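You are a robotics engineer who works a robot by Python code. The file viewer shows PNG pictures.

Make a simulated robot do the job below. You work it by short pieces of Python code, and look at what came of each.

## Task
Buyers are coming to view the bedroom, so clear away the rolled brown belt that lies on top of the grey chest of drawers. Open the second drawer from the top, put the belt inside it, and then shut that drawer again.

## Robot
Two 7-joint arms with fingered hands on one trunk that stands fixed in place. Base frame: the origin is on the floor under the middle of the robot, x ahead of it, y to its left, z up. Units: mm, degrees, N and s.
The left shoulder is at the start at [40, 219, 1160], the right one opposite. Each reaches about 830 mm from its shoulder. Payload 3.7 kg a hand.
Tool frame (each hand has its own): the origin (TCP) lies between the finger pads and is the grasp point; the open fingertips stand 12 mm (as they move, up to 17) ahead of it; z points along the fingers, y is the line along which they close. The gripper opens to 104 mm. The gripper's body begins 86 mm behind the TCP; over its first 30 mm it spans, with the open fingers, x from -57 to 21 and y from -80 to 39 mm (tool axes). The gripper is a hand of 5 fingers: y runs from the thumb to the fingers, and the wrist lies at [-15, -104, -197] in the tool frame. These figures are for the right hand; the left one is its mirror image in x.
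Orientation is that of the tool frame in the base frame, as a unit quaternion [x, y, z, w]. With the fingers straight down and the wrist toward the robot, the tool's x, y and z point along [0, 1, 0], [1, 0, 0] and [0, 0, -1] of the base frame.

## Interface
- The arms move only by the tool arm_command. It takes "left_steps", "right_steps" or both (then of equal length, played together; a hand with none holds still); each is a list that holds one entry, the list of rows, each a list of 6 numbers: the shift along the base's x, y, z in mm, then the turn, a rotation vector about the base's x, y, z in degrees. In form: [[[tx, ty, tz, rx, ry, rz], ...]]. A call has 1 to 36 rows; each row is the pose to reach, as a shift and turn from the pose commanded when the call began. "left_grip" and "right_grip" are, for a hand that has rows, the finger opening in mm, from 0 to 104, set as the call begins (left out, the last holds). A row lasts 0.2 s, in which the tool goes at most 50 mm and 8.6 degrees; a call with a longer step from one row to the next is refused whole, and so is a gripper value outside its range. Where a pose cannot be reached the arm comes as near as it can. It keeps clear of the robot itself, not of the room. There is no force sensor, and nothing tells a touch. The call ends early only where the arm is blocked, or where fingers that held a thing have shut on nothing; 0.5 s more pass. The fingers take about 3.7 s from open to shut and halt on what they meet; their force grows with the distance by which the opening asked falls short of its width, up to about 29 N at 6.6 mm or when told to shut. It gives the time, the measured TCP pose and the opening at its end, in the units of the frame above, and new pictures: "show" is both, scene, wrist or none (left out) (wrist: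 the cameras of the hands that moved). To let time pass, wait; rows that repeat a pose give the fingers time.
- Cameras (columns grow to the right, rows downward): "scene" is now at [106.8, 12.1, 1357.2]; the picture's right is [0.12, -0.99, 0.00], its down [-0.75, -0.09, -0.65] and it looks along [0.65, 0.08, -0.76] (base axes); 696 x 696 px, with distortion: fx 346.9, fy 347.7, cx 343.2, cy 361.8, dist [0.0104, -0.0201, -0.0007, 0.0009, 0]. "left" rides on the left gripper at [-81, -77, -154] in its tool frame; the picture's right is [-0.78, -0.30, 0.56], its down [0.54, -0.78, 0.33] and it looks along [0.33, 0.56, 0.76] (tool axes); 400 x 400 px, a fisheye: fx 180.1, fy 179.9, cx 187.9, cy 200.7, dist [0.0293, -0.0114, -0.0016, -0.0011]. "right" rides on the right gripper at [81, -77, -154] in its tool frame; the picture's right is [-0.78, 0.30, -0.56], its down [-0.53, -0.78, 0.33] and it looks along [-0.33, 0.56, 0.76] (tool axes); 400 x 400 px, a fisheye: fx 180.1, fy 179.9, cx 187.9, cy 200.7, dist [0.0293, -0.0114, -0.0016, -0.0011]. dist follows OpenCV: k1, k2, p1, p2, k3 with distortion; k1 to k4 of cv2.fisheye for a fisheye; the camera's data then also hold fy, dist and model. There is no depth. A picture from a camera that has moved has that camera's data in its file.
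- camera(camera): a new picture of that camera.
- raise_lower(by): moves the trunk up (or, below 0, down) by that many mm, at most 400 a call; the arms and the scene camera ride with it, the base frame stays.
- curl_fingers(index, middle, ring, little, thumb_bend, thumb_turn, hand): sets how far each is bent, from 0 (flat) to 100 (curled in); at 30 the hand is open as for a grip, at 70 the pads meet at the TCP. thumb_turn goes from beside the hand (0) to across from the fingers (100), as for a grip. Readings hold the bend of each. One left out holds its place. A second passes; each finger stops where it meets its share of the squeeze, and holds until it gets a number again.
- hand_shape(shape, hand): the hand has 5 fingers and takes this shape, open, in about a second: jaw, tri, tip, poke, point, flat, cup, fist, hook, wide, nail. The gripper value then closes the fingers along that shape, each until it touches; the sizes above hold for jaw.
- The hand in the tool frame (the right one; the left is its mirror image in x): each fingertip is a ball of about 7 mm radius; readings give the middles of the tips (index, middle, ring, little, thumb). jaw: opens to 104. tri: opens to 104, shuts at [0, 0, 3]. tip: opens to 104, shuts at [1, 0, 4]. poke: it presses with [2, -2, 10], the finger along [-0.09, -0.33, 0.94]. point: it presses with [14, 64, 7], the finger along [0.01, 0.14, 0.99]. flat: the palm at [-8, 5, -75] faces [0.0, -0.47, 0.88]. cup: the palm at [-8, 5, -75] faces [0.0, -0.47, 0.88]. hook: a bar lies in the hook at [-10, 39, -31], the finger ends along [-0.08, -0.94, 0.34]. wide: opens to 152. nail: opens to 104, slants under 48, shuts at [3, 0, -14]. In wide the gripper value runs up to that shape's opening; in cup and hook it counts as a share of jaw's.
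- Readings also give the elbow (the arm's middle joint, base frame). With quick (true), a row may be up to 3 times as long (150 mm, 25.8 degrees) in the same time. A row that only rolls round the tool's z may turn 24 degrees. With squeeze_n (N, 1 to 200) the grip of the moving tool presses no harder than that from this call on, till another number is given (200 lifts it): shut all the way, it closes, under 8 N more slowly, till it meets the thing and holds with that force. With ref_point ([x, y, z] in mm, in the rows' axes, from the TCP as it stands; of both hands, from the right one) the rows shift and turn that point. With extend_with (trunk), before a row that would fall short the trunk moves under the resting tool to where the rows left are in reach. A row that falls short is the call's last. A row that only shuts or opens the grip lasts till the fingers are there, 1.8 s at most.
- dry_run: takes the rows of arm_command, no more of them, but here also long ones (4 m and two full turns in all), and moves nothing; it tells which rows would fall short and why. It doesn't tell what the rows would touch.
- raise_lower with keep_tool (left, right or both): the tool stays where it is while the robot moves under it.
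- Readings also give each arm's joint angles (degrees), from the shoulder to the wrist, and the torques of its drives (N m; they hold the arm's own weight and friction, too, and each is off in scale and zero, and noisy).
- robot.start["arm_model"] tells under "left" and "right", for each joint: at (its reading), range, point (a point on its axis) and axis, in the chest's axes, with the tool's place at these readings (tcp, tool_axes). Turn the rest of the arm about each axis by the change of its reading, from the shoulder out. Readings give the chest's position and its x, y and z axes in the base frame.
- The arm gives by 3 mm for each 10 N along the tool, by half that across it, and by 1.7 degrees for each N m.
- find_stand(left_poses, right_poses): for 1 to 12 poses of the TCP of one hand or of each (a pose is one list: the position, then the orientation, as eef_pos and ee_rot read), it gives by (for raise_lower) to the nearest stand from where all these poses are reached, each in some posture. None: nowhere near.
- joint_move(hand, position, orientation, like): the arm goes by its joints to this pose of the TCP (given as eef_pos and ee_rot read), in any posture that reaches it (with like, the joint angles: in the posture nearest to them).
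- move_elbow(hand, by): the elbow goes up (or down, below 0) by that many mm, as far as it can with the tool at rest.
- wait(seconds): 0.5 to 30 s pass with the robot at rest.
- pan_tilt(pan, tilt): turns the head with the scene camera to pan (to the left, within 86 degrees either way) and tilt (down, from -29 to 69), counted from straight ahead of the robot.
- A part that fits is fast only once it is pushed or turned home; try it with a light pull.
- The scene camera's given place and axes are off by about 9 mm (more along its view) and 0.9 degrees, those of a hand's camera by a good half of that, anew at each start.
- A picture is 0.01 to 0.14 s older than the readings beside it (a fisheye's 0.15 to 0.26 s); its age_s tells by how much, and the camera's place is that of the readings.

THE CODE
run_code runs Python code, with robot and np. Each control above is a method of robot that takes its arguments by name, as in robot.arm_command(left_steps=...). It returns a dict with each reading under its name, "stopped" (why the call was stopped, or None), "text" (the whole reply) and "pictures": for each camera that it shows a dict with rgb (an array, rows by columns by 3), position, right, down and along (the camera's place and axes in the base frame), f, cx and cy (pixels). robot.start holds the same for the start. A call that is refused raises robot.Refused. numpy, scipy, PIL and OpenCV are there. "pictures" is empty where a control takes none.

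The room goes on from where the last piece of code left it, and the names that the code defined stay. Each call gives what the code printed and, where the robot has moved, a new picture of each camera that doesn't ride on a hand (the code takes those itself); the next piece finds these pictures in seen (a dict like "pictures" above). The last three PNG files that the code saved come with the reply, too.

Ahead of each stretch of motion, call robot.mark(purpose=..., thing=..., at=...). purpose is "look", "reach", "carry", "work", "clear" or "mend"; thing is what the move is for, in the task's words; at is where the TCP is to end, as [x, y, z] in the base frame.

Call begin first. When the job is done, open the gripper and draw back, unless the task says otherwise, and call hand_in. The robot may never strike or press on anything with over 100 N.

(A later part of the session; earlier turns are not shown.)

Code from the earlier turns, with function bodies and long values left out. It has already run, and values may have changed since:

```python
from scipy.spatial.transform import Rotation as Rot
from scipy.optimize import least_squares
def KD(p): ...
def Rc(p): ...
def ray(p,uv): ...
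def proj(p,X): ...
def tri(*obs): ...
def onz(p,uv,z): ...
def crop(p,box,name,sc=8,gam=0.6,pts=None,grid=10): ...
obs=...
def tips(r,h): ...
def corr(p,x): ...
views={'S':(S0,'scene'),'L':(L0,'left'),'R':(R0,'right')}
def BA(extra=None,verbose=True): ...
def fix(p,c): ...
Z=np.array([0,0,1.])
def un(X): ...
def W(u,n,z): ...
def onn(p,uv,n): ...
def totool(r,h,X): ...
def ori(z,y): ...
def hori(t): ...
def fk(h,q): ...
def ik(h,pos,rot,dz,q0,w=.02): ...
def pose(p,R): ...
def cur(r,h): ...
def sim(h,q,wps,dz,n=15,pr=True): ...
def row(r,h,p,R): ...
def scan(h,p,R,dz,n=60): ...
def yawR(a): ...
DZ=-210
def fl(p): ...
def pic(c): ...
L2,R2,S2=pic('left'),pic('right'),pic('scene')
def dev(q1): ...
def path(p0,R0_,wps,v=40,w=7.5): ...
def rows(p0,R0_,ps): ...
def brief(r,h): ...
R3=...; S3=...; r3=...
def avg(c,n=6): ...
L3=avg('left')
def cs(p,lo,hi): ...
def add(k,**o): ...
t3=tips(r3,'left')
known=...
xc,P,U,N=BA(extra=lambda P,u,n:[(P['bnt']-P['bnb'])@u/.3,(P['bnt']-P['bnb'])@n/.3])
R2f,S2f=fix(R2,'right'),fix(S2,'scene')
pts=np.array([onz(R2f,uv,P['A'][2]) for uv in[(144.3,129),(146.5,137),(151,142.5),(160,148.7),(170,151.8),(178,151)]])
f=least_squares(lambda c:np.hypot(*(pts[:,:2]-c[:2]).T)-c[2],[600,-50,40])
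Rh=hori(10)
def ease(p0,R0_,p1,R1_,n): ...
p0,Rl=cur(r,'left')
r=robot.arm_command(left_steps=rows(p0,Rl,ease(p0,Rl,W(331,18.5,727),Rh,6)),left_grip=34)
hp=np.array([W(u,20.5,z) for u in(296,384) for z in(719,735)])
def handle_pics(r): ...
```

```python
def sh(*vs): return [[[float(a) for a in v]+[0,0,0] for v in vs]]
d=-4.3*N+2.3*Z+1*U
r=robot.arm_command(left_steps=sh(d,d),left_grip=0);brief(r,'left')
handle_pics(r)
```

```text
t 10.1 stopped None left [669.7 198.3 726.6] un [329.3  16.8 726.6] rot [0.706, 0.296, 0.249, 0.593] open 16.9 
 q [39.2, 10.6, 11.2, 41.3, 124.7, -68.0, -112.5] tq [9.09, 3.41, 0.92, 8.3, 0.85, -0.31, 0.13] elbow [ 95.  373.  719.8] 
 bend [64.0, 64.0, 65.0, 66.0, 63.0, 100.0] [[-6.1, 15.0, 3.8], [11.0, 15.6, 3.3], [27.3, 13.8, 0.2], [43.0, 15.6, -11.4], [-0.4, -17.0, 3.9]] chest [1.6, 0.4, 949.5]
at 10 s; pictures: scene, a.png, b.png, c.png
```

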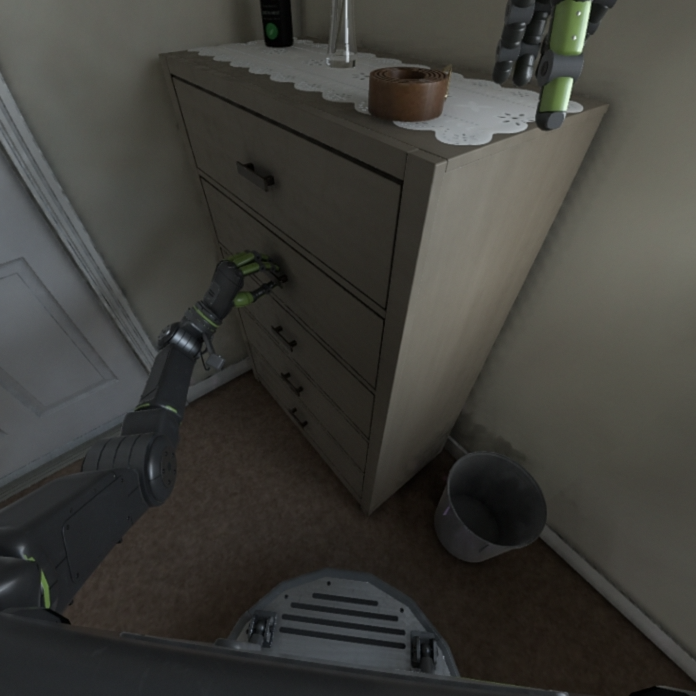

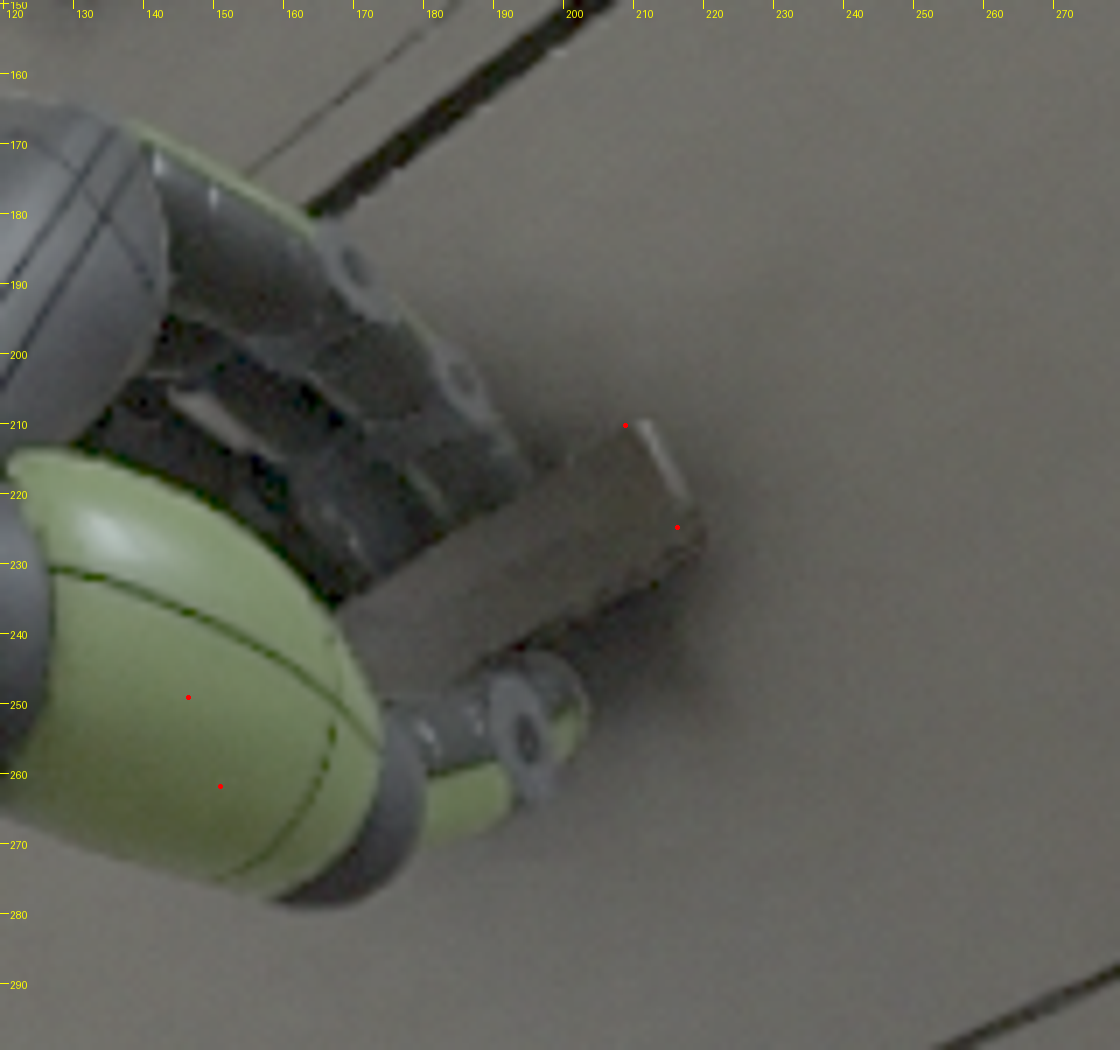

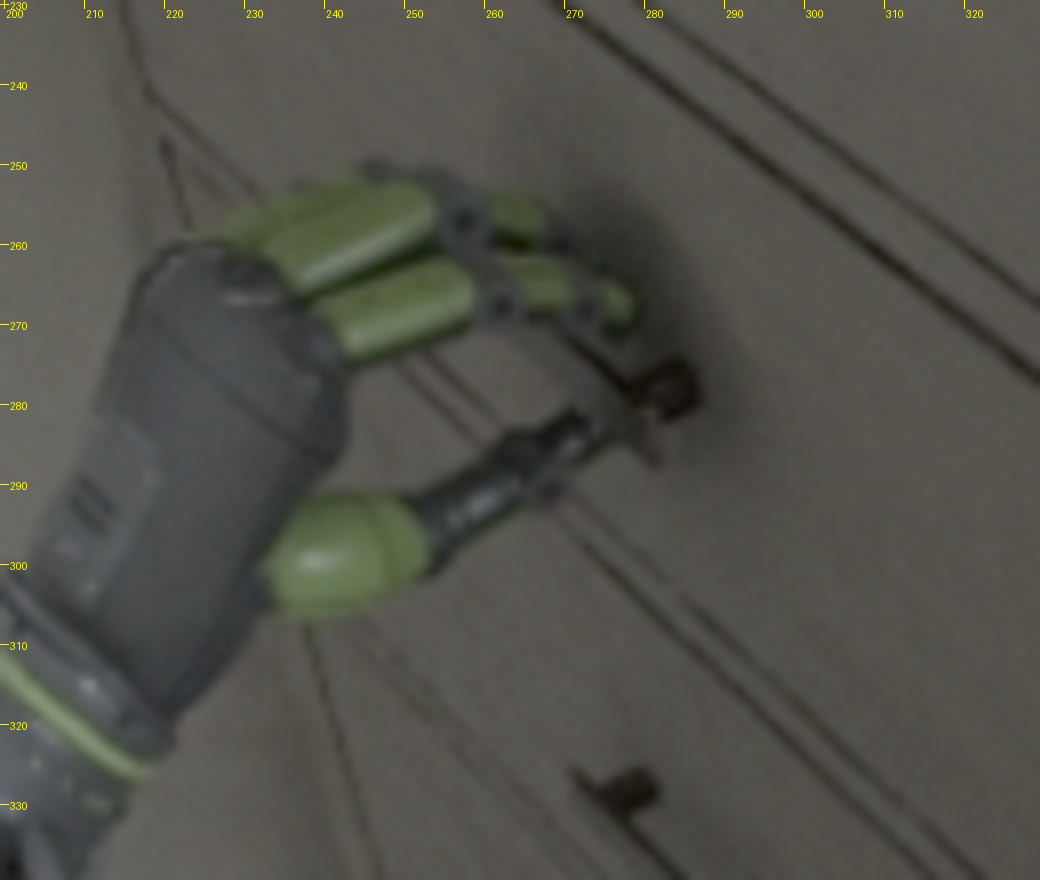

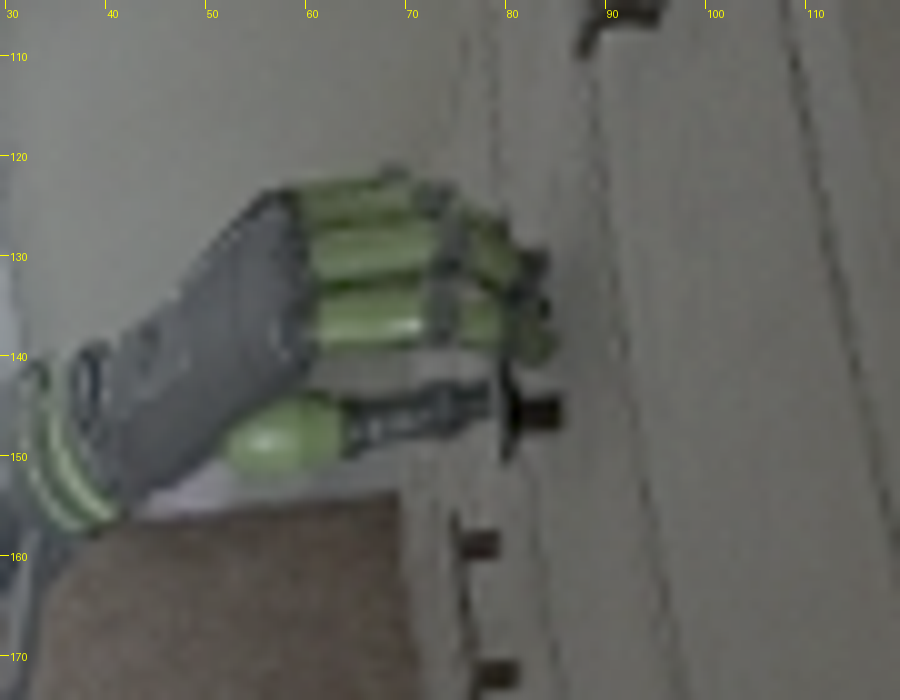

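```python
rg=r;pg=cur(r,'left')[0]
robot.mark(purpose='work',thing='second drawer from the top (pull it open)',at=fl(pg+200*N))
ds=[2,7,16,29,45,63,81,99,117,135,152,167,179,188,195,200]
r=robot.arm_command(left_steps=sh(*[d*N for d in ds]));brief(r,'left')
crop(fix(pic('left'),'left'),(120,150,280,300),'a.png',sc=7,gam=.45)
R4=fix(pic('right'),'right');S4=fix(pic('scene'),'scene')
crop(R4,(0,50,200,280),'b.png',sc=5)
crop(S4,(60,150,420,480),'c.png',sc=3,grid=20)
```

```text
t 13.8 stopped None left [530.5 337.3 726.7] un [330.6 213.5 726.7] rot [0.706, 0.299, 0.256, 0.588] open 6.9 
 q [14.9, 23.3, 22.7, 67.4, 132.4, -74.1, -98.1] tq [6.09, 9.93, 2.89, 9.12, 1.97, -0.3, 0.73] elbow [ 62.6 508.7 672.2] 
 bend [71.0, 71.0, 69.0, 70.0, 63.0, 100.0] [[-5.8, 6.2, 3.6], [10.6, 5.7, 2.9], [27.0, 10.2, -1.1], [42.6, 7.6, -13.1], [-0.4, -14.0, 2.1]] chest [1.5, 0.9, 949.1]
at 14 s; pictures: scene, a.png, b.png, c.png
```

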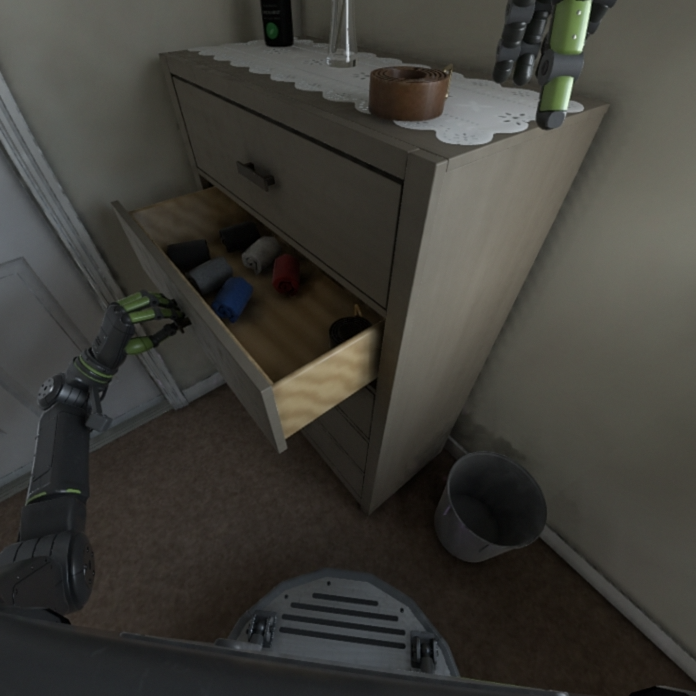

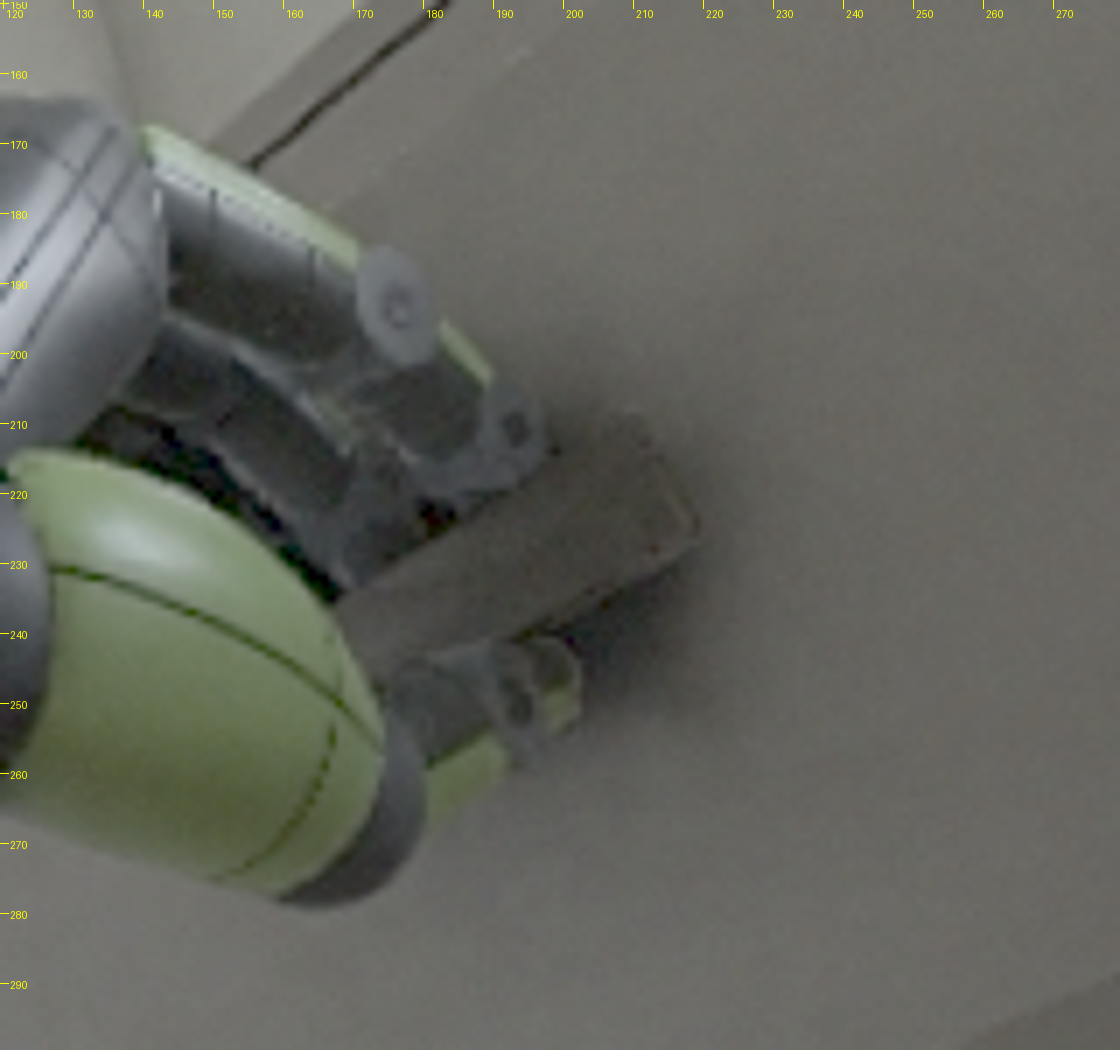

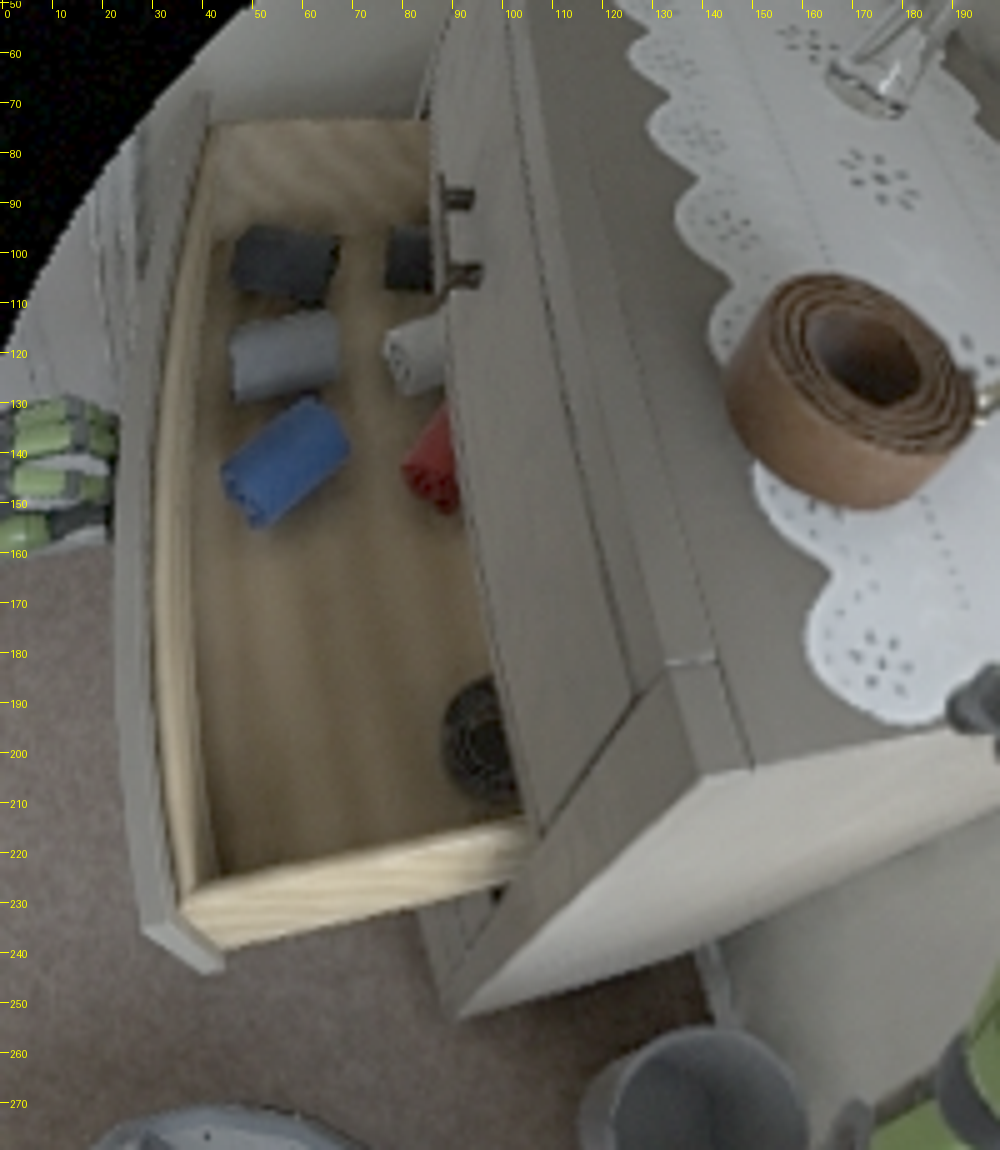

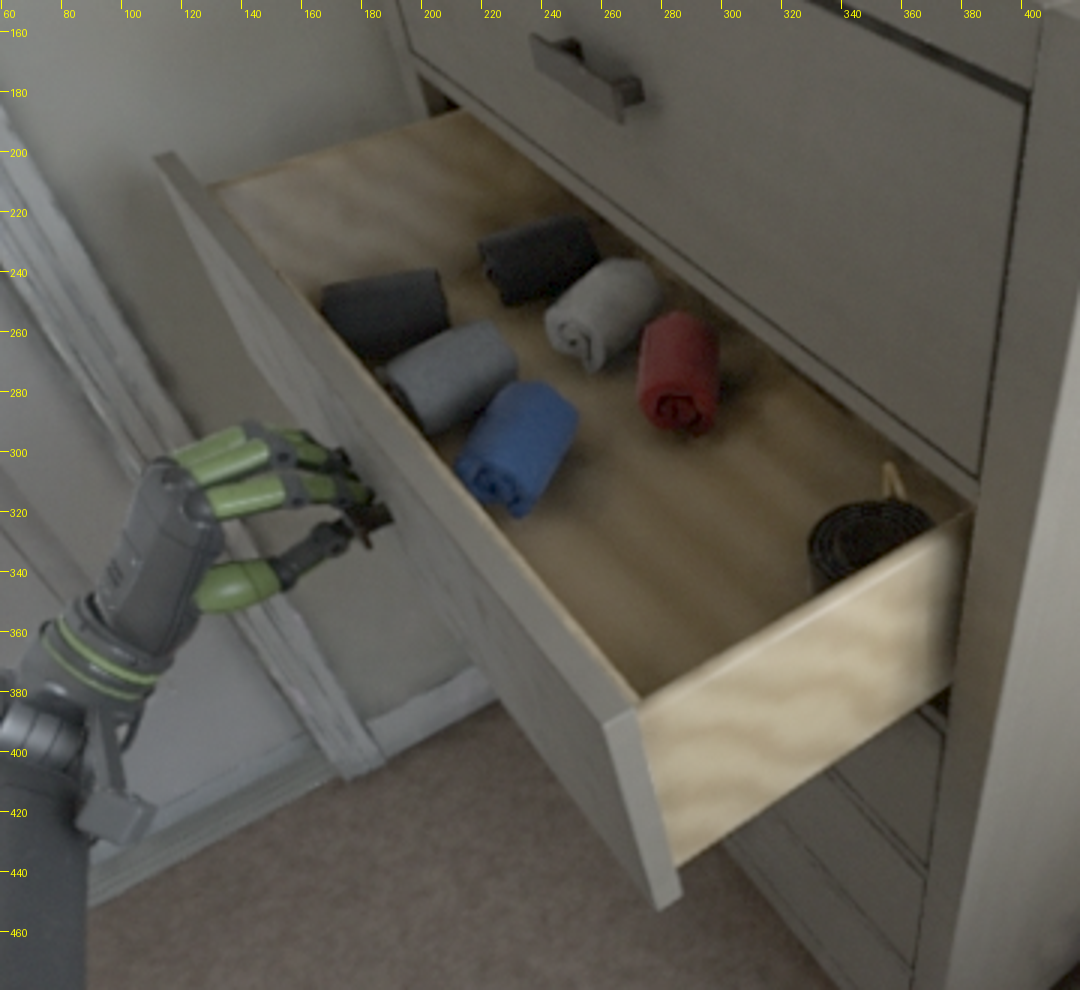

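```python
def c3(x,y): return (60+x/3-.5,150+y/3-.5)
def c5(x,y): return (x/5-.5,50+y/5-.5)
for nm,a,b in [('front top outer',c3(603,722),c5(143,931)),('front top inner',c3(636,706),c5(176,922)),('front bottom outer',c3(658,909),c5(204,975)),('side bottom',c3(676,866),c5(222,950)),
 ('box inner corner',c3(641,696),c5(190,893)),('far box corner',c3(210,186),c5(212,126)),('far front',c3(152,155),c5(192,93)),('black belt',c3(872,538),c5(497,742)),('blue',c3(517,445),c5(286,462)),('blue end',c3(520,517),c5(258,530)),('red end',c3(678,412),c5(428,488))]:
    X,e=tri((S4,a),(R4,b));print(nm,un(X),e)
print('floor/front seam',un(onn(R4,c5(218,878),168)),un(onn(R4,c5(197,700),168)))
for z in(665,675,685): print(z,un(onz(R4,c5(218,878),z)),un(onz(R4,c5(197,700),z)),un(onz(R4,c5(365,228),z)),un(onz(S4,c3(455,250),z)),un(onz(S4,c3(850,410),z)))
S5=fix(avg('scene'),'scene');R5=fix(avg('right'),'right')
crop(cs(S5,0,90),(110,170,390,400),'a.png',sc=4,gam=.7,grid=20)
crop(cs(R5,0,130),(15,60,125,245),'b.png',sc=7,gam=.8)
```

```text
front top outer [ 37.6 200.3 809. ] [array([1.2, 0.2]), array([-0.5, -0.3])]
front top inner [ 39.6 184.3 803.8] [array([1.4, 0.3]), array([-0.6, -0.4])]
front bottom outer [ 37.3 201.1 644.4] [array([0.6, 0.1]), array([-0.2, -0.2])]
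side bottom [ 47.  183.3 655.8] [array([-0., -0.]), array([0., 0.])]
box inner corner [ 54.1 176.3 789.2] [array([0.8, 0.2]), array([-0.3, -0.2])]
far box corner [632.  176.4 788.4] [array([0., 0.]), array([-0., -0.])]
far front [654.8 199.2 808.4] [array([0.5, 0.3]), array([-0.1, -0.2])]
black belt [122.9 -12.7 715.9] [array([0.5, 0.1]), array([-0.2, -0.2])]
blue [364.4  99.6 687.5] [array([0.9, 0.3]), array([-0.4, -0.3])]
blue end [327.7 123.  661.2] [array([1.1, 0.3]), array([-0.4, -0.4])]
red end [328.8  -4.8 687.5] [array([-0.2, -0.1]), array([0.1, 0.1])]
floor/front seam [ 73.6 168.  724.1] [185.2 168.  706.9]
665 [ 88.2 175.4 665. ] [203.9 173.1 665. ] [640.5  29.5 665. ] [668.1  10.  665. ] [ 277.  -120.3  665. ]
675 [ 85.8 174.1 675. ] [199.4 171.9 675. ] [628.6  30.7 675. ] [649.9  15.5 675. ] [ 266.9 -112.   675. ]
685 [ 83.3 172.9 685. ] [195.  170.6 685. ] [616.6  32.  685. ] [631.7  21.1 685. ] [ 256.8 -103.8  685. ]
at 14 s; pictures: a.png, b.png
```

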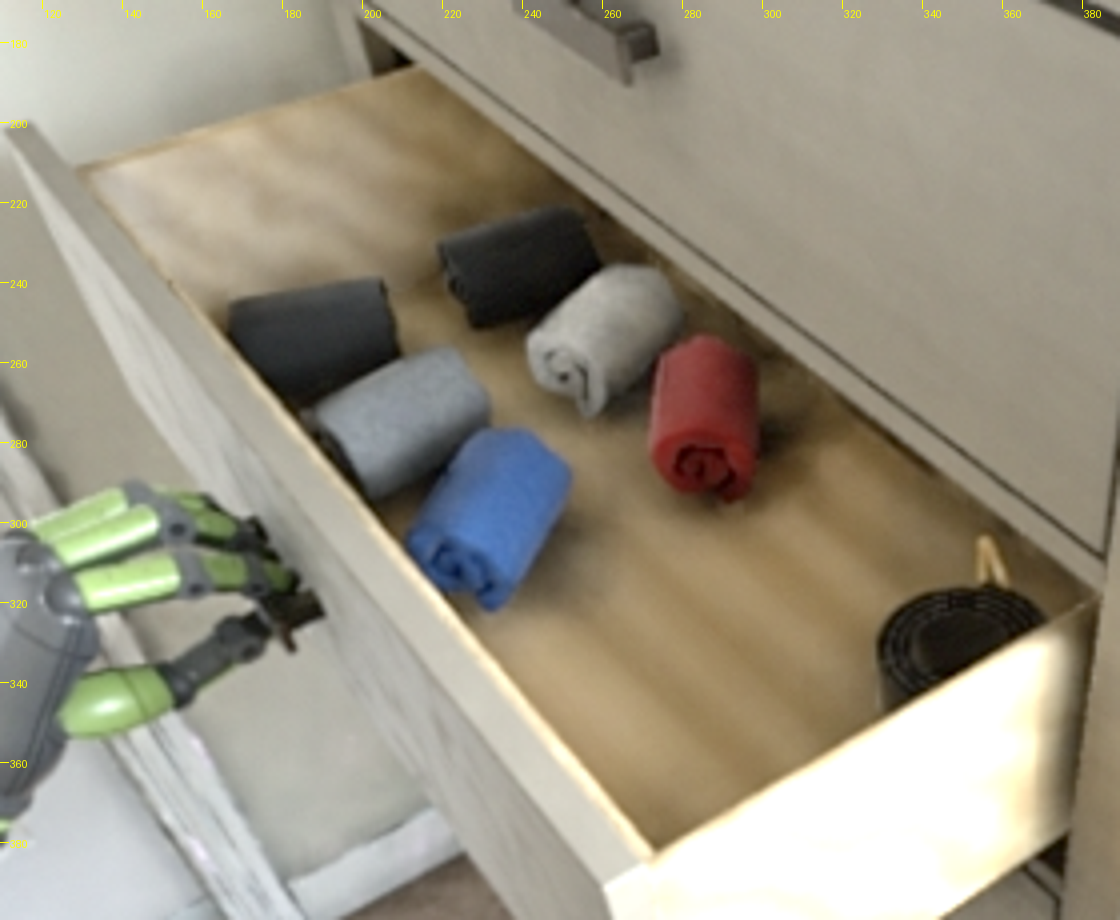

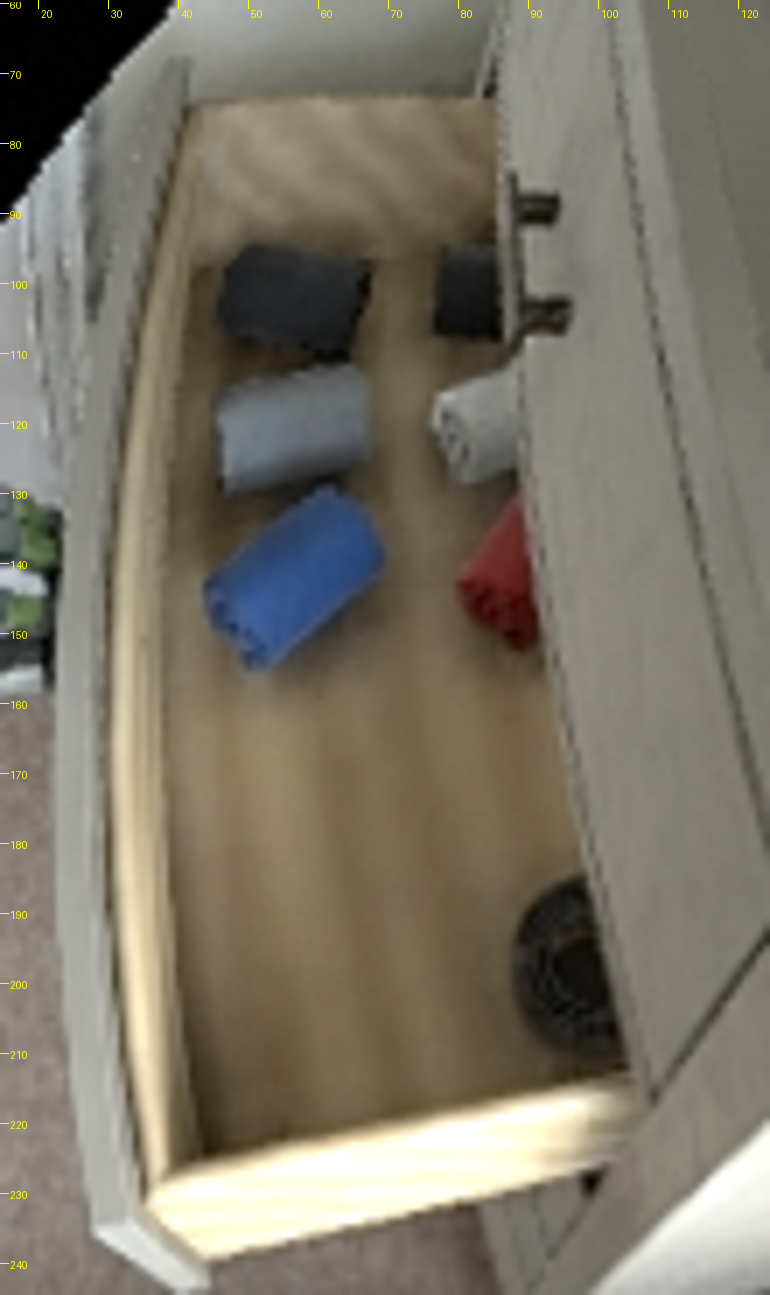

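```python
r_open=r
B=np.array([598.5,-20.5,1026.3]);Rg=yawR(20);G=B+Rg.apply([6,0,0])+21*Z
p0,Rr=cur(r,'right');ps=ease(p0,Rr,G*[1,1,0]+1091*Z,Rg,8)
d=robot.dry_run(right_steps=rows(p0,Rr,ps+[(G,Rg),(G+30*Z,Rg),(W(205,90,1075),yawR(33)),(W(205,90,900),yawR(40)),(W(205,90,685),yawR(40))]))['text'];print(d)
if d.startswith('every'):
    robot.mark(purpose='reach',thing='rolled brown belt',at=fl(G))
    r=robot.arm_command(right_steps=rows(p0,Rr,ps));brief(r,'right')
    a=np.linspace(0,2*np.pi,24);ring=np.c_[42*np.cos(a),42*np.sin(a),0*a]
    R6=fix(pic('right'),'right');S6=fix(pic('scene'),'scene')
    crop(R6,(80,130,300,330),'a.png',sc=5,pts=np.r_[ring+B,ring+B+35.5*Z,tips(r,'right')])
    crop(S6,(330,0,510,150),'b.png',sc=6,pts=np.r_[ring+B+35.5*Z,tips(r,'right')])
```

```text
every row is in reach
right fingertips at the last pose, as now bent (base frame): [[569.0, 202.0, 683.0], [581.0, 190.0, 682.0], [592.0, 177.0, 686.0], [600.0, 164.0, 705.0], [483.0, 122.0, 684.0]]
t 16.5 stopped None right [ 593.   -16.3 1091.8] un [ 122.6  -79.2 1091.8] rot [0.574, 0.819, 0.002, 0.003] open 104.0 
 q [125.5, 3.5, -86.0, 38.7, -83.7, 85.5, -161.2] tq [14.94, 1.83, 2.59, -1.29, -0.35, -0.68, 0.13] elbow [-230.1  -10.3 1136.5] 
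 bend [30.0, 30.0, 30.0, 30.0, 30.0, 97.0] [[6.0, 58.5, 2.7], [-10.5, 58.8, 4.7], [-28.0, 58.7, 0.2], [-42.5, 57.1, -18.8], [-0.3, -59.2, 1.9]] chest [2.4, 1.4, 948.9]
at 16 s; pictures: scene, a.png, b.png
```

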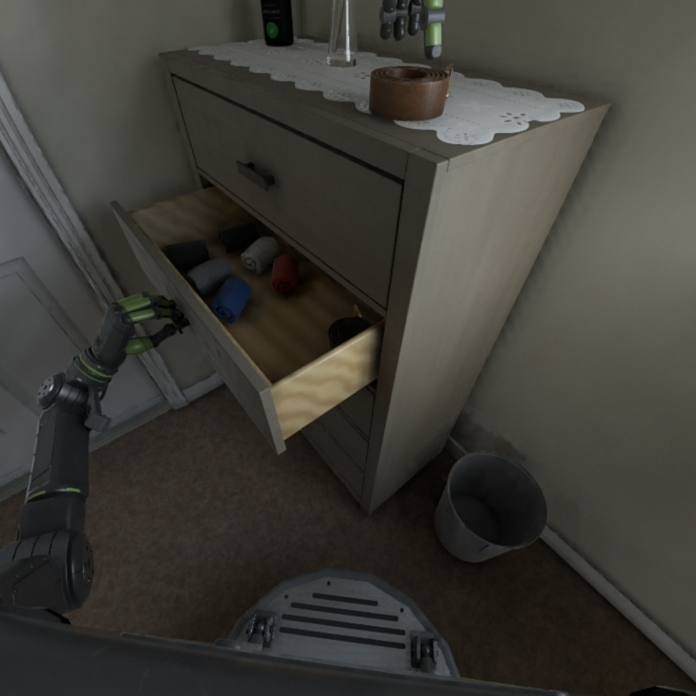

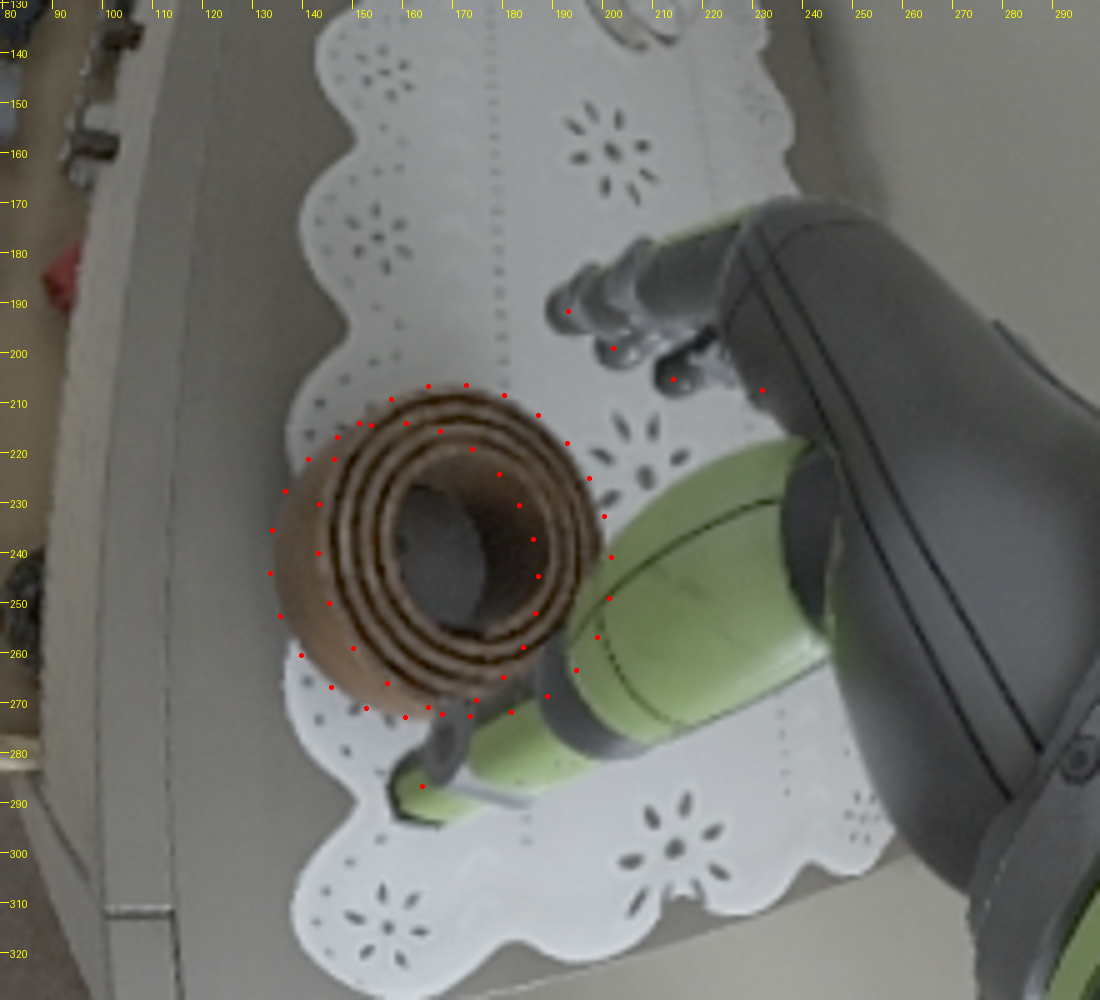

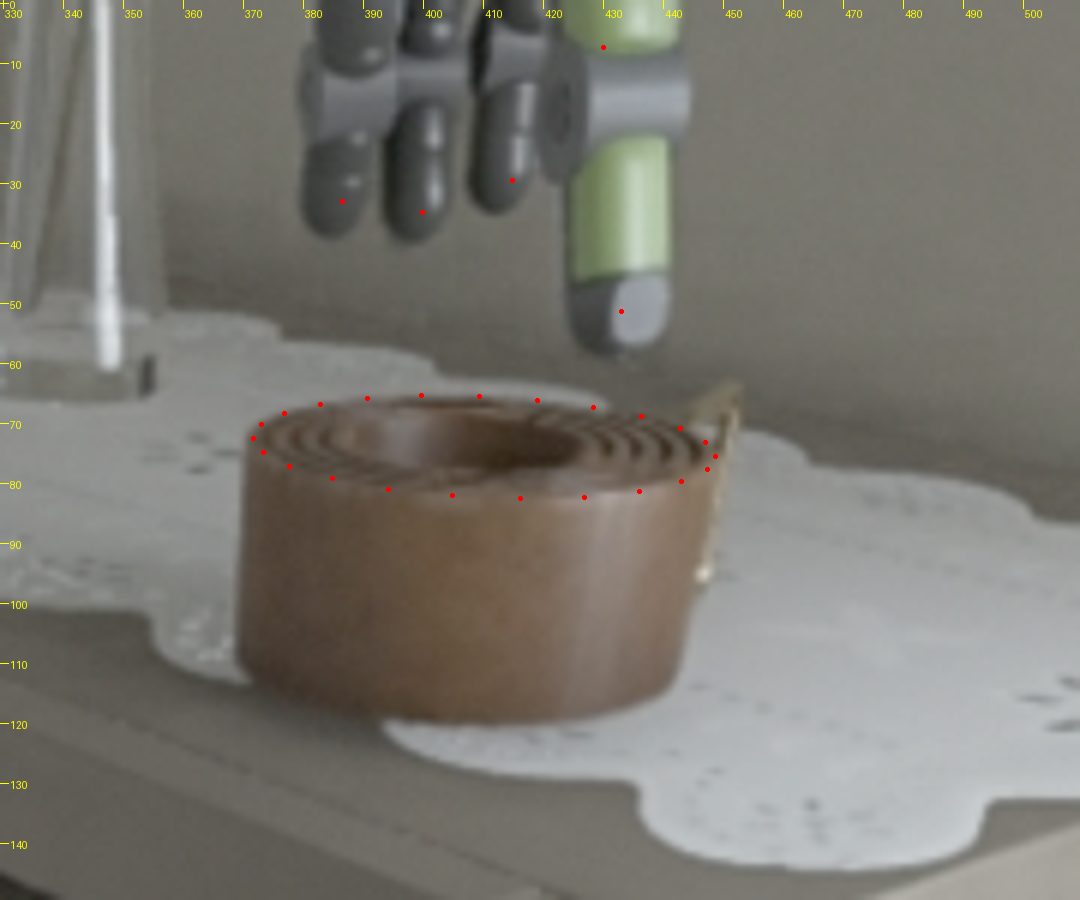

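```python
p0,Rr=cur(r,'right')
r=robot.arm_command(right_steps=rows(p0,Rg,ease(p0,Rg,G+[-1,0,0],Rg,5)));brief(r,'right')
e=G-cur(r,'right')[0];print(e)
if np.linalg.norm(e)<6 and not r['stopped']:
    r=robot.arm_command(right_steps=sh(0*Z),right_grip=0,squeeze_n=14);brief(r,'right')
R7=fix(pic('right'),'right');S7=fix(pic('scene'),'scene')
crop(R7,(80,130,300,330),'a.png',sc=5,pts=np.r_[ring+B+35.5*Z,tips(r,'right')])
crop(S7,(330,0,510,150),'b.png',sc=6,pts=np.r_[ring+B+35.5*Z])
```

```text
t 17.9 stopped None right [ 595.4  -13.5 1047. ] un [ 126.3  -79.  1047. ] rot [0.575, 0.818, 0.001, 0.003] open 104.0 
 q [121.7, 8.7, -87.3, 51.1, -85.6, 81.2, -154.5] tq [15.35, 0.98, 3.75, -1.78, -0.37, -0.66, 0.04] elbow [-240.1  -39.9 1113.7] 
 bend [30.0, 30.0, 30.0, 30.0, 30.0, 97.0] [[6.0, 58.5, 2.7], [-10.5, 58.8, 4.7], [-28.0, 58.7, 0.2], [-42.5, 57.1, -18.8], [-0.3, -59.2, 1.9]] chest [2.4, 1.4, 948.9]
[ 1.05 -1.36  0.3 ]
t 19.6 stopped None right [ 595.3  -13.4 1047. ] un [ 126.3  -78.8 1047. ] rot [0.575, 0.818, 0.001, 0.002] open 79.7 
 q [121.7, 8.7, -87.3, 51.0, -85.6, 81.2, -154.5] tq [16.19, 1.17, 3.6, -1.44, -0.47, -0.72, 0.11] elbow [-241.8  -37.3 1112.8] 
 bend [39.0, 38.0, 41.0, 44.0, 40.0, 98.0] [[6.4, 47.4, 4.4], [-12.1, 48.8, 3.6], [-27.8, 45.1, -0.7], [-42.7, 41.3, -11.9], [1.2, -46.3, 2.6]] chest [2.3, 1.3, 948.9]
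at 20 s; pictures: scene, a.png, b.png
```

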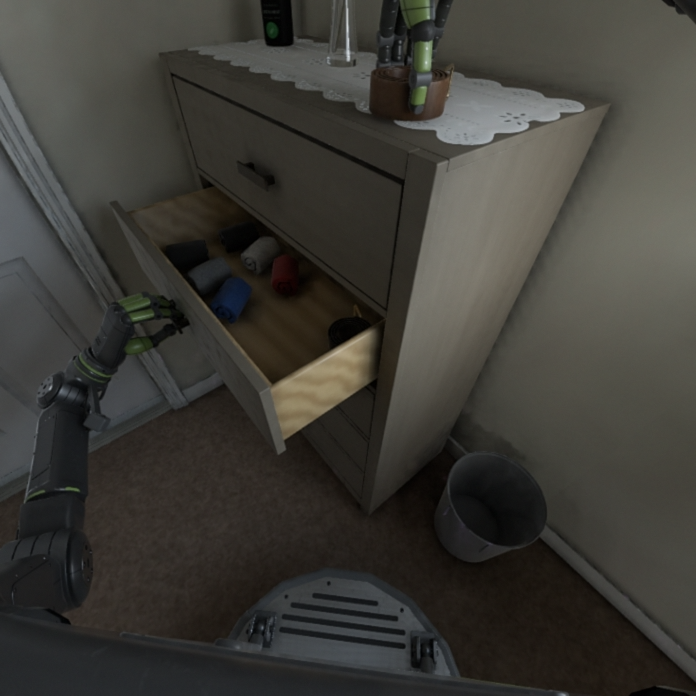

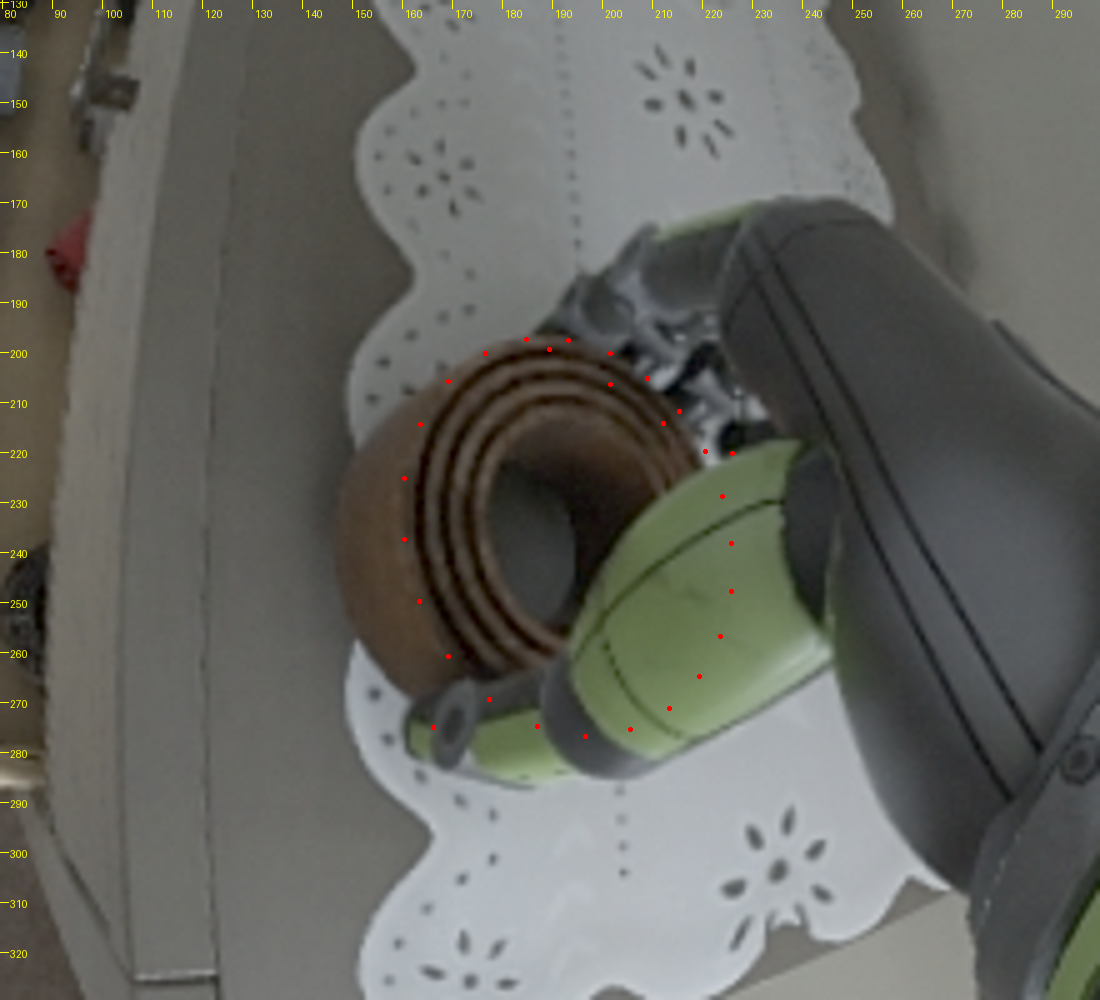

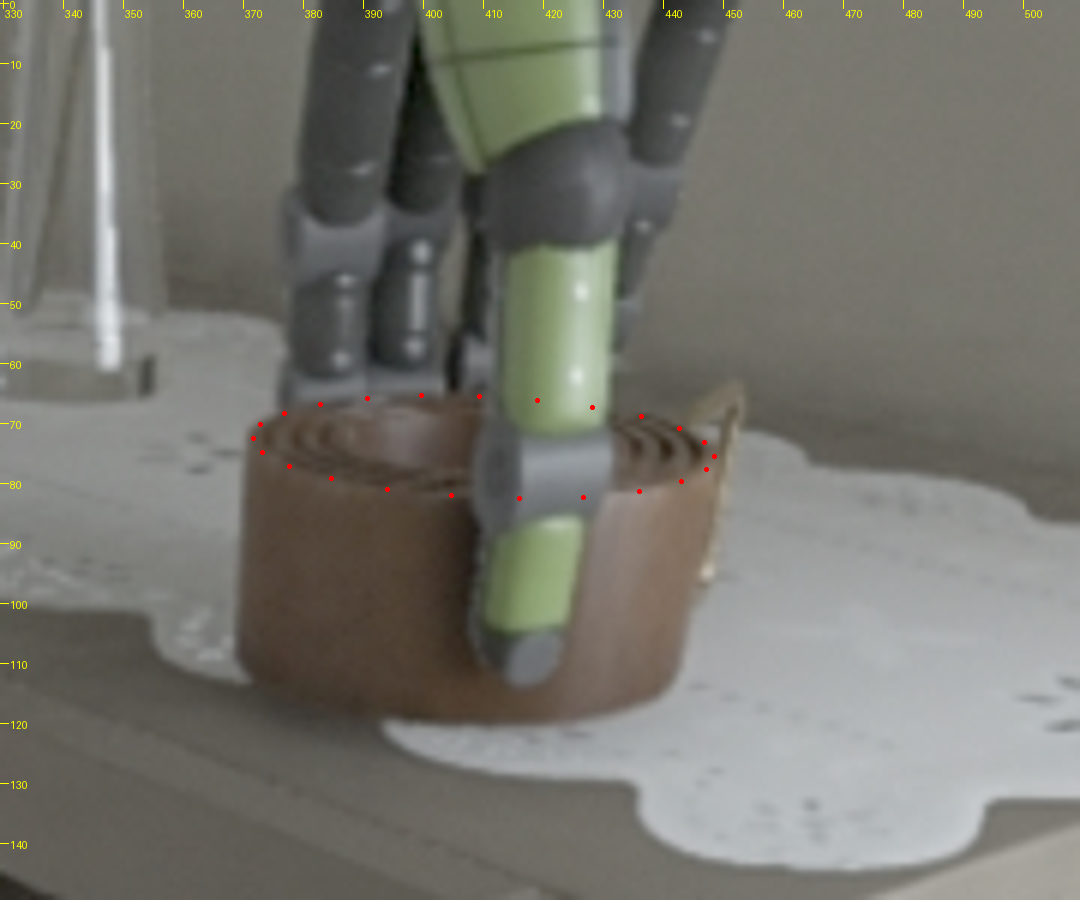

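```python
from scipy.interpolate import BSpline
def curve(pts,v=30,n=None):
    pts=np.array(pts,float);k=2;m=len(pts);t=np.r_[[0]*k,np.linspace(0,1,m-k+1),[1]*k]
    c=BSpline(t,pts,k)(np.linspace(0,1,400));L=np.r_[0,np.cumsum(np.linalg.norm(np.diff(c,axis=0),axis=1))]
    n=n or int(L[-1]/v)+3;w=np.minimum(1,np.minimum(np.arange(1,n+1),np.arange(n,0,-1))/3.);a=np.cumsum(w)/w.sum()*L[-1]
    return np.array([np.interp(a,L,c[:,i]) for i in range(3)]).T
def clear(pts):
    seg=np.r_[np.linspace(pts[1],pts[3],30),np.linspace(pts[3],pts[5],30)];q=un(seg)
    return np.linalg.norm(np.c_[np.minimum(q[:,0],0),np.maximum(q[:,1],0),np.maximum(q[:,2]-1026,0)],axis=1).min()
r_grasp=r;p0,Rr=cur(r,'right')
cp=curve([p0,p0+42*Z,W(165,20,1088),W(205,112,1080),W(205,112,980),W(205,112,840)])
q=np.array(r['right_joint angles'])
for p in list(cp)+[W(205,112,z) for z in(800,760,720,685)]:
    q,e,pts=ik('right',p,Rg,DZ,q);print(un(p),np.round(q),round(e,1),un(pts[3]),round(clear(pts)))
d=robot.dry_run(right_steps=sh(*(cp-p0)))['text'];print(d)
```

```text
[ 126.6  -78.1 1056.4] [ 122.    6.  -87.   46.  -85.   82. -157.] 0.0 [-234.3  -29.  1118.8] 190
[ 129.3  -71.2 1073.5] [ 124.    3.  -86.   41.  -84.   84. -159.] 0.0 [-225.7  -14.2 1126.4] 199
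[ 138.2  -48.4 1086.8] [ 125.   -1.  -86.   37.  -84.   85. -159.] 0.0 [-213.5    6.3 1133.6] 202
[ 148.5  -22.1 1088.4] [ 126.   -4.  -86.   36.  -84.   85. -157.] 0.0 [-204.6   20.7 1136.3] 200
[ 159.1    4.2 1087.7] [ 127.   -7.  -86.   35.  -84.   86. -154.] 0.0 [-195.5   35.7 1137.7] 198
[ 169.8   30.4 1086.5] [ 127.  -10.  -86.   33.  -84.   86. -153.] 0.0 [-185.5   53.4 1138. ] 198
[ 180.9   56.5 1084.8] [ 128.  -15.  -86.   30.  -84.   86. -152.] 0.0 [-174.5   74.4 1136.8] 199
[ 192.    82.1 1080.7] [ 128.  -19.  -85.   26.  -83.   86. -151.] 0.0 [-163.6   97.4 1133.3] 202
[ 201.2  103.2 1064.9] [ 129.  -20.  -89.   30.  -80.   83. -147.] 0.8 [-161.6  100.8 1132. ] 201
[ 204.8  111.6 1038.5] [ 127.  -18.  -91.   38.  -81.   81. -141.] 0.0 [-162.7   86.6 1127.2] 188
[ 205.   112.  1010.1] [ 125.  -15.  -92.   46.  -83.   78. -136.] 0.0 [-166.    67.8 1121.6] 172
[205.  112.  981.8] [ 123.  -13.  -94.   52.  -85.   75. -132.] 0.0 [-167.6   53.6 1114.4] 157
[205.  112.  953.4] [ 121.  -11.  -96.   57.  -86.   73. -128.] 0.0 [-167.8   42.7 1106.3] 141
[205.  112.  925.1] [ 119.  -10.  -98.   62.  -88.   70. -125.] 0.0 [-167.    34.1 1097.3] 126
[205.  112.  896.7] [ 117.  -10. -100.   65.  -91.   68. -121.] 0.0 [-165.3   27.4 1087.6] 111
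[205.  112.  868.4] [ 115.   -9. -102.   68.  -93.   65. -118.] 0.0 [-162.8   22.2 1077.2] 99
[205.  112.  849.5] [ 114.   -9. -103.   69.  -95.   64. -116.] 0.0 [-160.8   19.5 1069.9] 92
[205. 112. 840.] [ 113.   -9. -104.   70.  -96.   63. -116.] 0.0 [-159.7   18.4 1066.1] 89
[205. 112. 800.] [ 110.  -10. -107.   71.  -99.   60. -112.] 0.0 [-154.5   14.9 1048.9] 82
[205. 112. 760.] [ 106.  -10. -110.   72. -103.   57. -108.] 0.0 [-148.7   13.5 1029.8] 80
[205. 112. 720.] [ 103.  -11. -113.   72. -107.   55. -105.] 0.0 [-142.8   14.1 1008.7] 79
[205. 112. 685.] [  99.  -12. -116.   71. -111.   53. -102.] 0.0 [-137.9   16.3  988.6] 78
every row is in reach
right fingertips at the last pose, as now bent (base frame): [[558.0, 197.0, 836.0], [566.0, 181.0, 836.0], [568.0, 165.0, 840.0], [570.0, 150.0, 852.0], [472.0, 160.0, 837.0]]
at 20 s; pictures: scene
```

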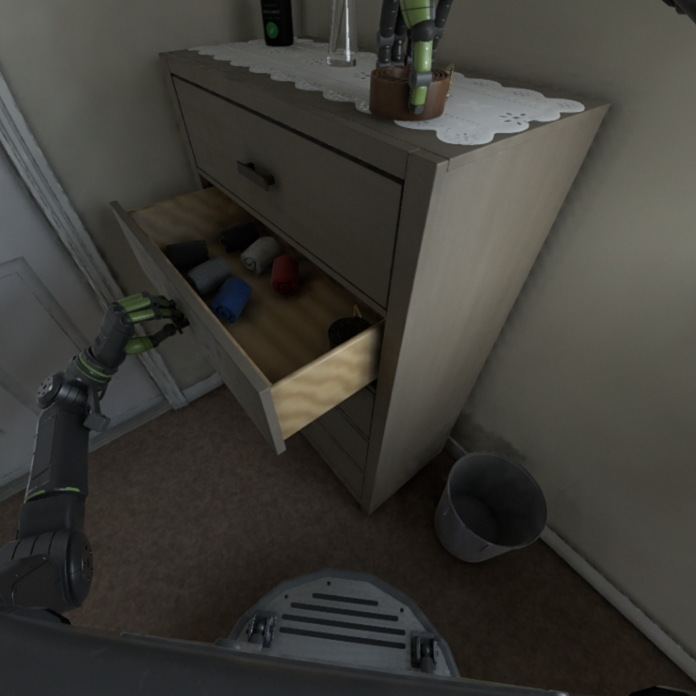

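```python
cp=curve([p0,p0+38*Z,W(140,20,1083),W(160,112,1078),W(195,112,970),W(203,112,845)])
d=robot.dry_run(right_steps=sh(*(cp-p0)))['text'];print(d)
if d.startswith('every'):
    robot.mark(purpose='carry',thing='rolled brown belt (into the second drawer)',at=fl(W(203,110,687)))
    r=robot.arm_command(right_steps=sh(*(cp-p0)));brief(r,'right');brief(r,'left')
    R8=fix(avg('right',4),'right');S8=fix(pic('scene'),'scene')
    crop(R8,(0,0,400,400),'a.png',sc=3,grid=20,pts=np.r_[ring+W(205,106,666),[W(54,176,789),W(632,176,789),W(38,200,809),W(123,-13,716)]])
```

```text
every row is in reach
right fingertips at the last pose, as now bent (base frame): [[557.0, 196.0, 841.0], [565.0, 180.0, 841.0], [567.0, 163.0, 845.0], [569.0, 149.0, 857.0], [470.0, 159.0, 842.0]]
t 23.5 stopped None right [512.6 172.6 845.1] un [200.7 110.6 845.1] rot [0.575, 0.818, 0.001, 0.003] open 79.8 
 q [107.7, -6.8, -94.7, 72.3, -104.5, 70.6, -115.5] tq [16.34, 3.01, 5.43, -1.92, -0.75, -0.33, 0.1] elbow [-160.2    1.1 1044.2] 
 bend [39.0, 38.0, 41.0, 44.0, 40.0, 99.0] [[6.4, 47.4, 4.4], [-10.8, 48.5, 3.8], [-27.4, 45.2, 0.0], [-43.0, 42.4, -12.7], [0.3, -47.0, 3.4]] chest [2.9, 2.1, 948.3]
t 23.5 stopped None left [529.7 339.5 726.3] un [331.6 215.6 726.3] rot [0.71, 0.292, 0.252, 0.589] open 6.5 
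 q [14.8, 24.3, 21.2, 67.0, 133.9, -74.4, -98.5] tq [7.25, 10.13, 3.53, 10.08, 2.79, -0.07, 0.65] elbow [ 62.9 508.9 679.5] 
 bend [71.0, 72.0, 71.0, 69.0, 63.0, 100.0] [[-6.2, 3.9, 1.8], [10.3, 2.1, -0.4], [27.3, 6.7, -1.1], [42.0, 9.1, -11.8], [-1.4, -13.3, 2.4]] chest [2.9, 2.1, 948.3]
at 24 s; pictures: scene, a.png
```

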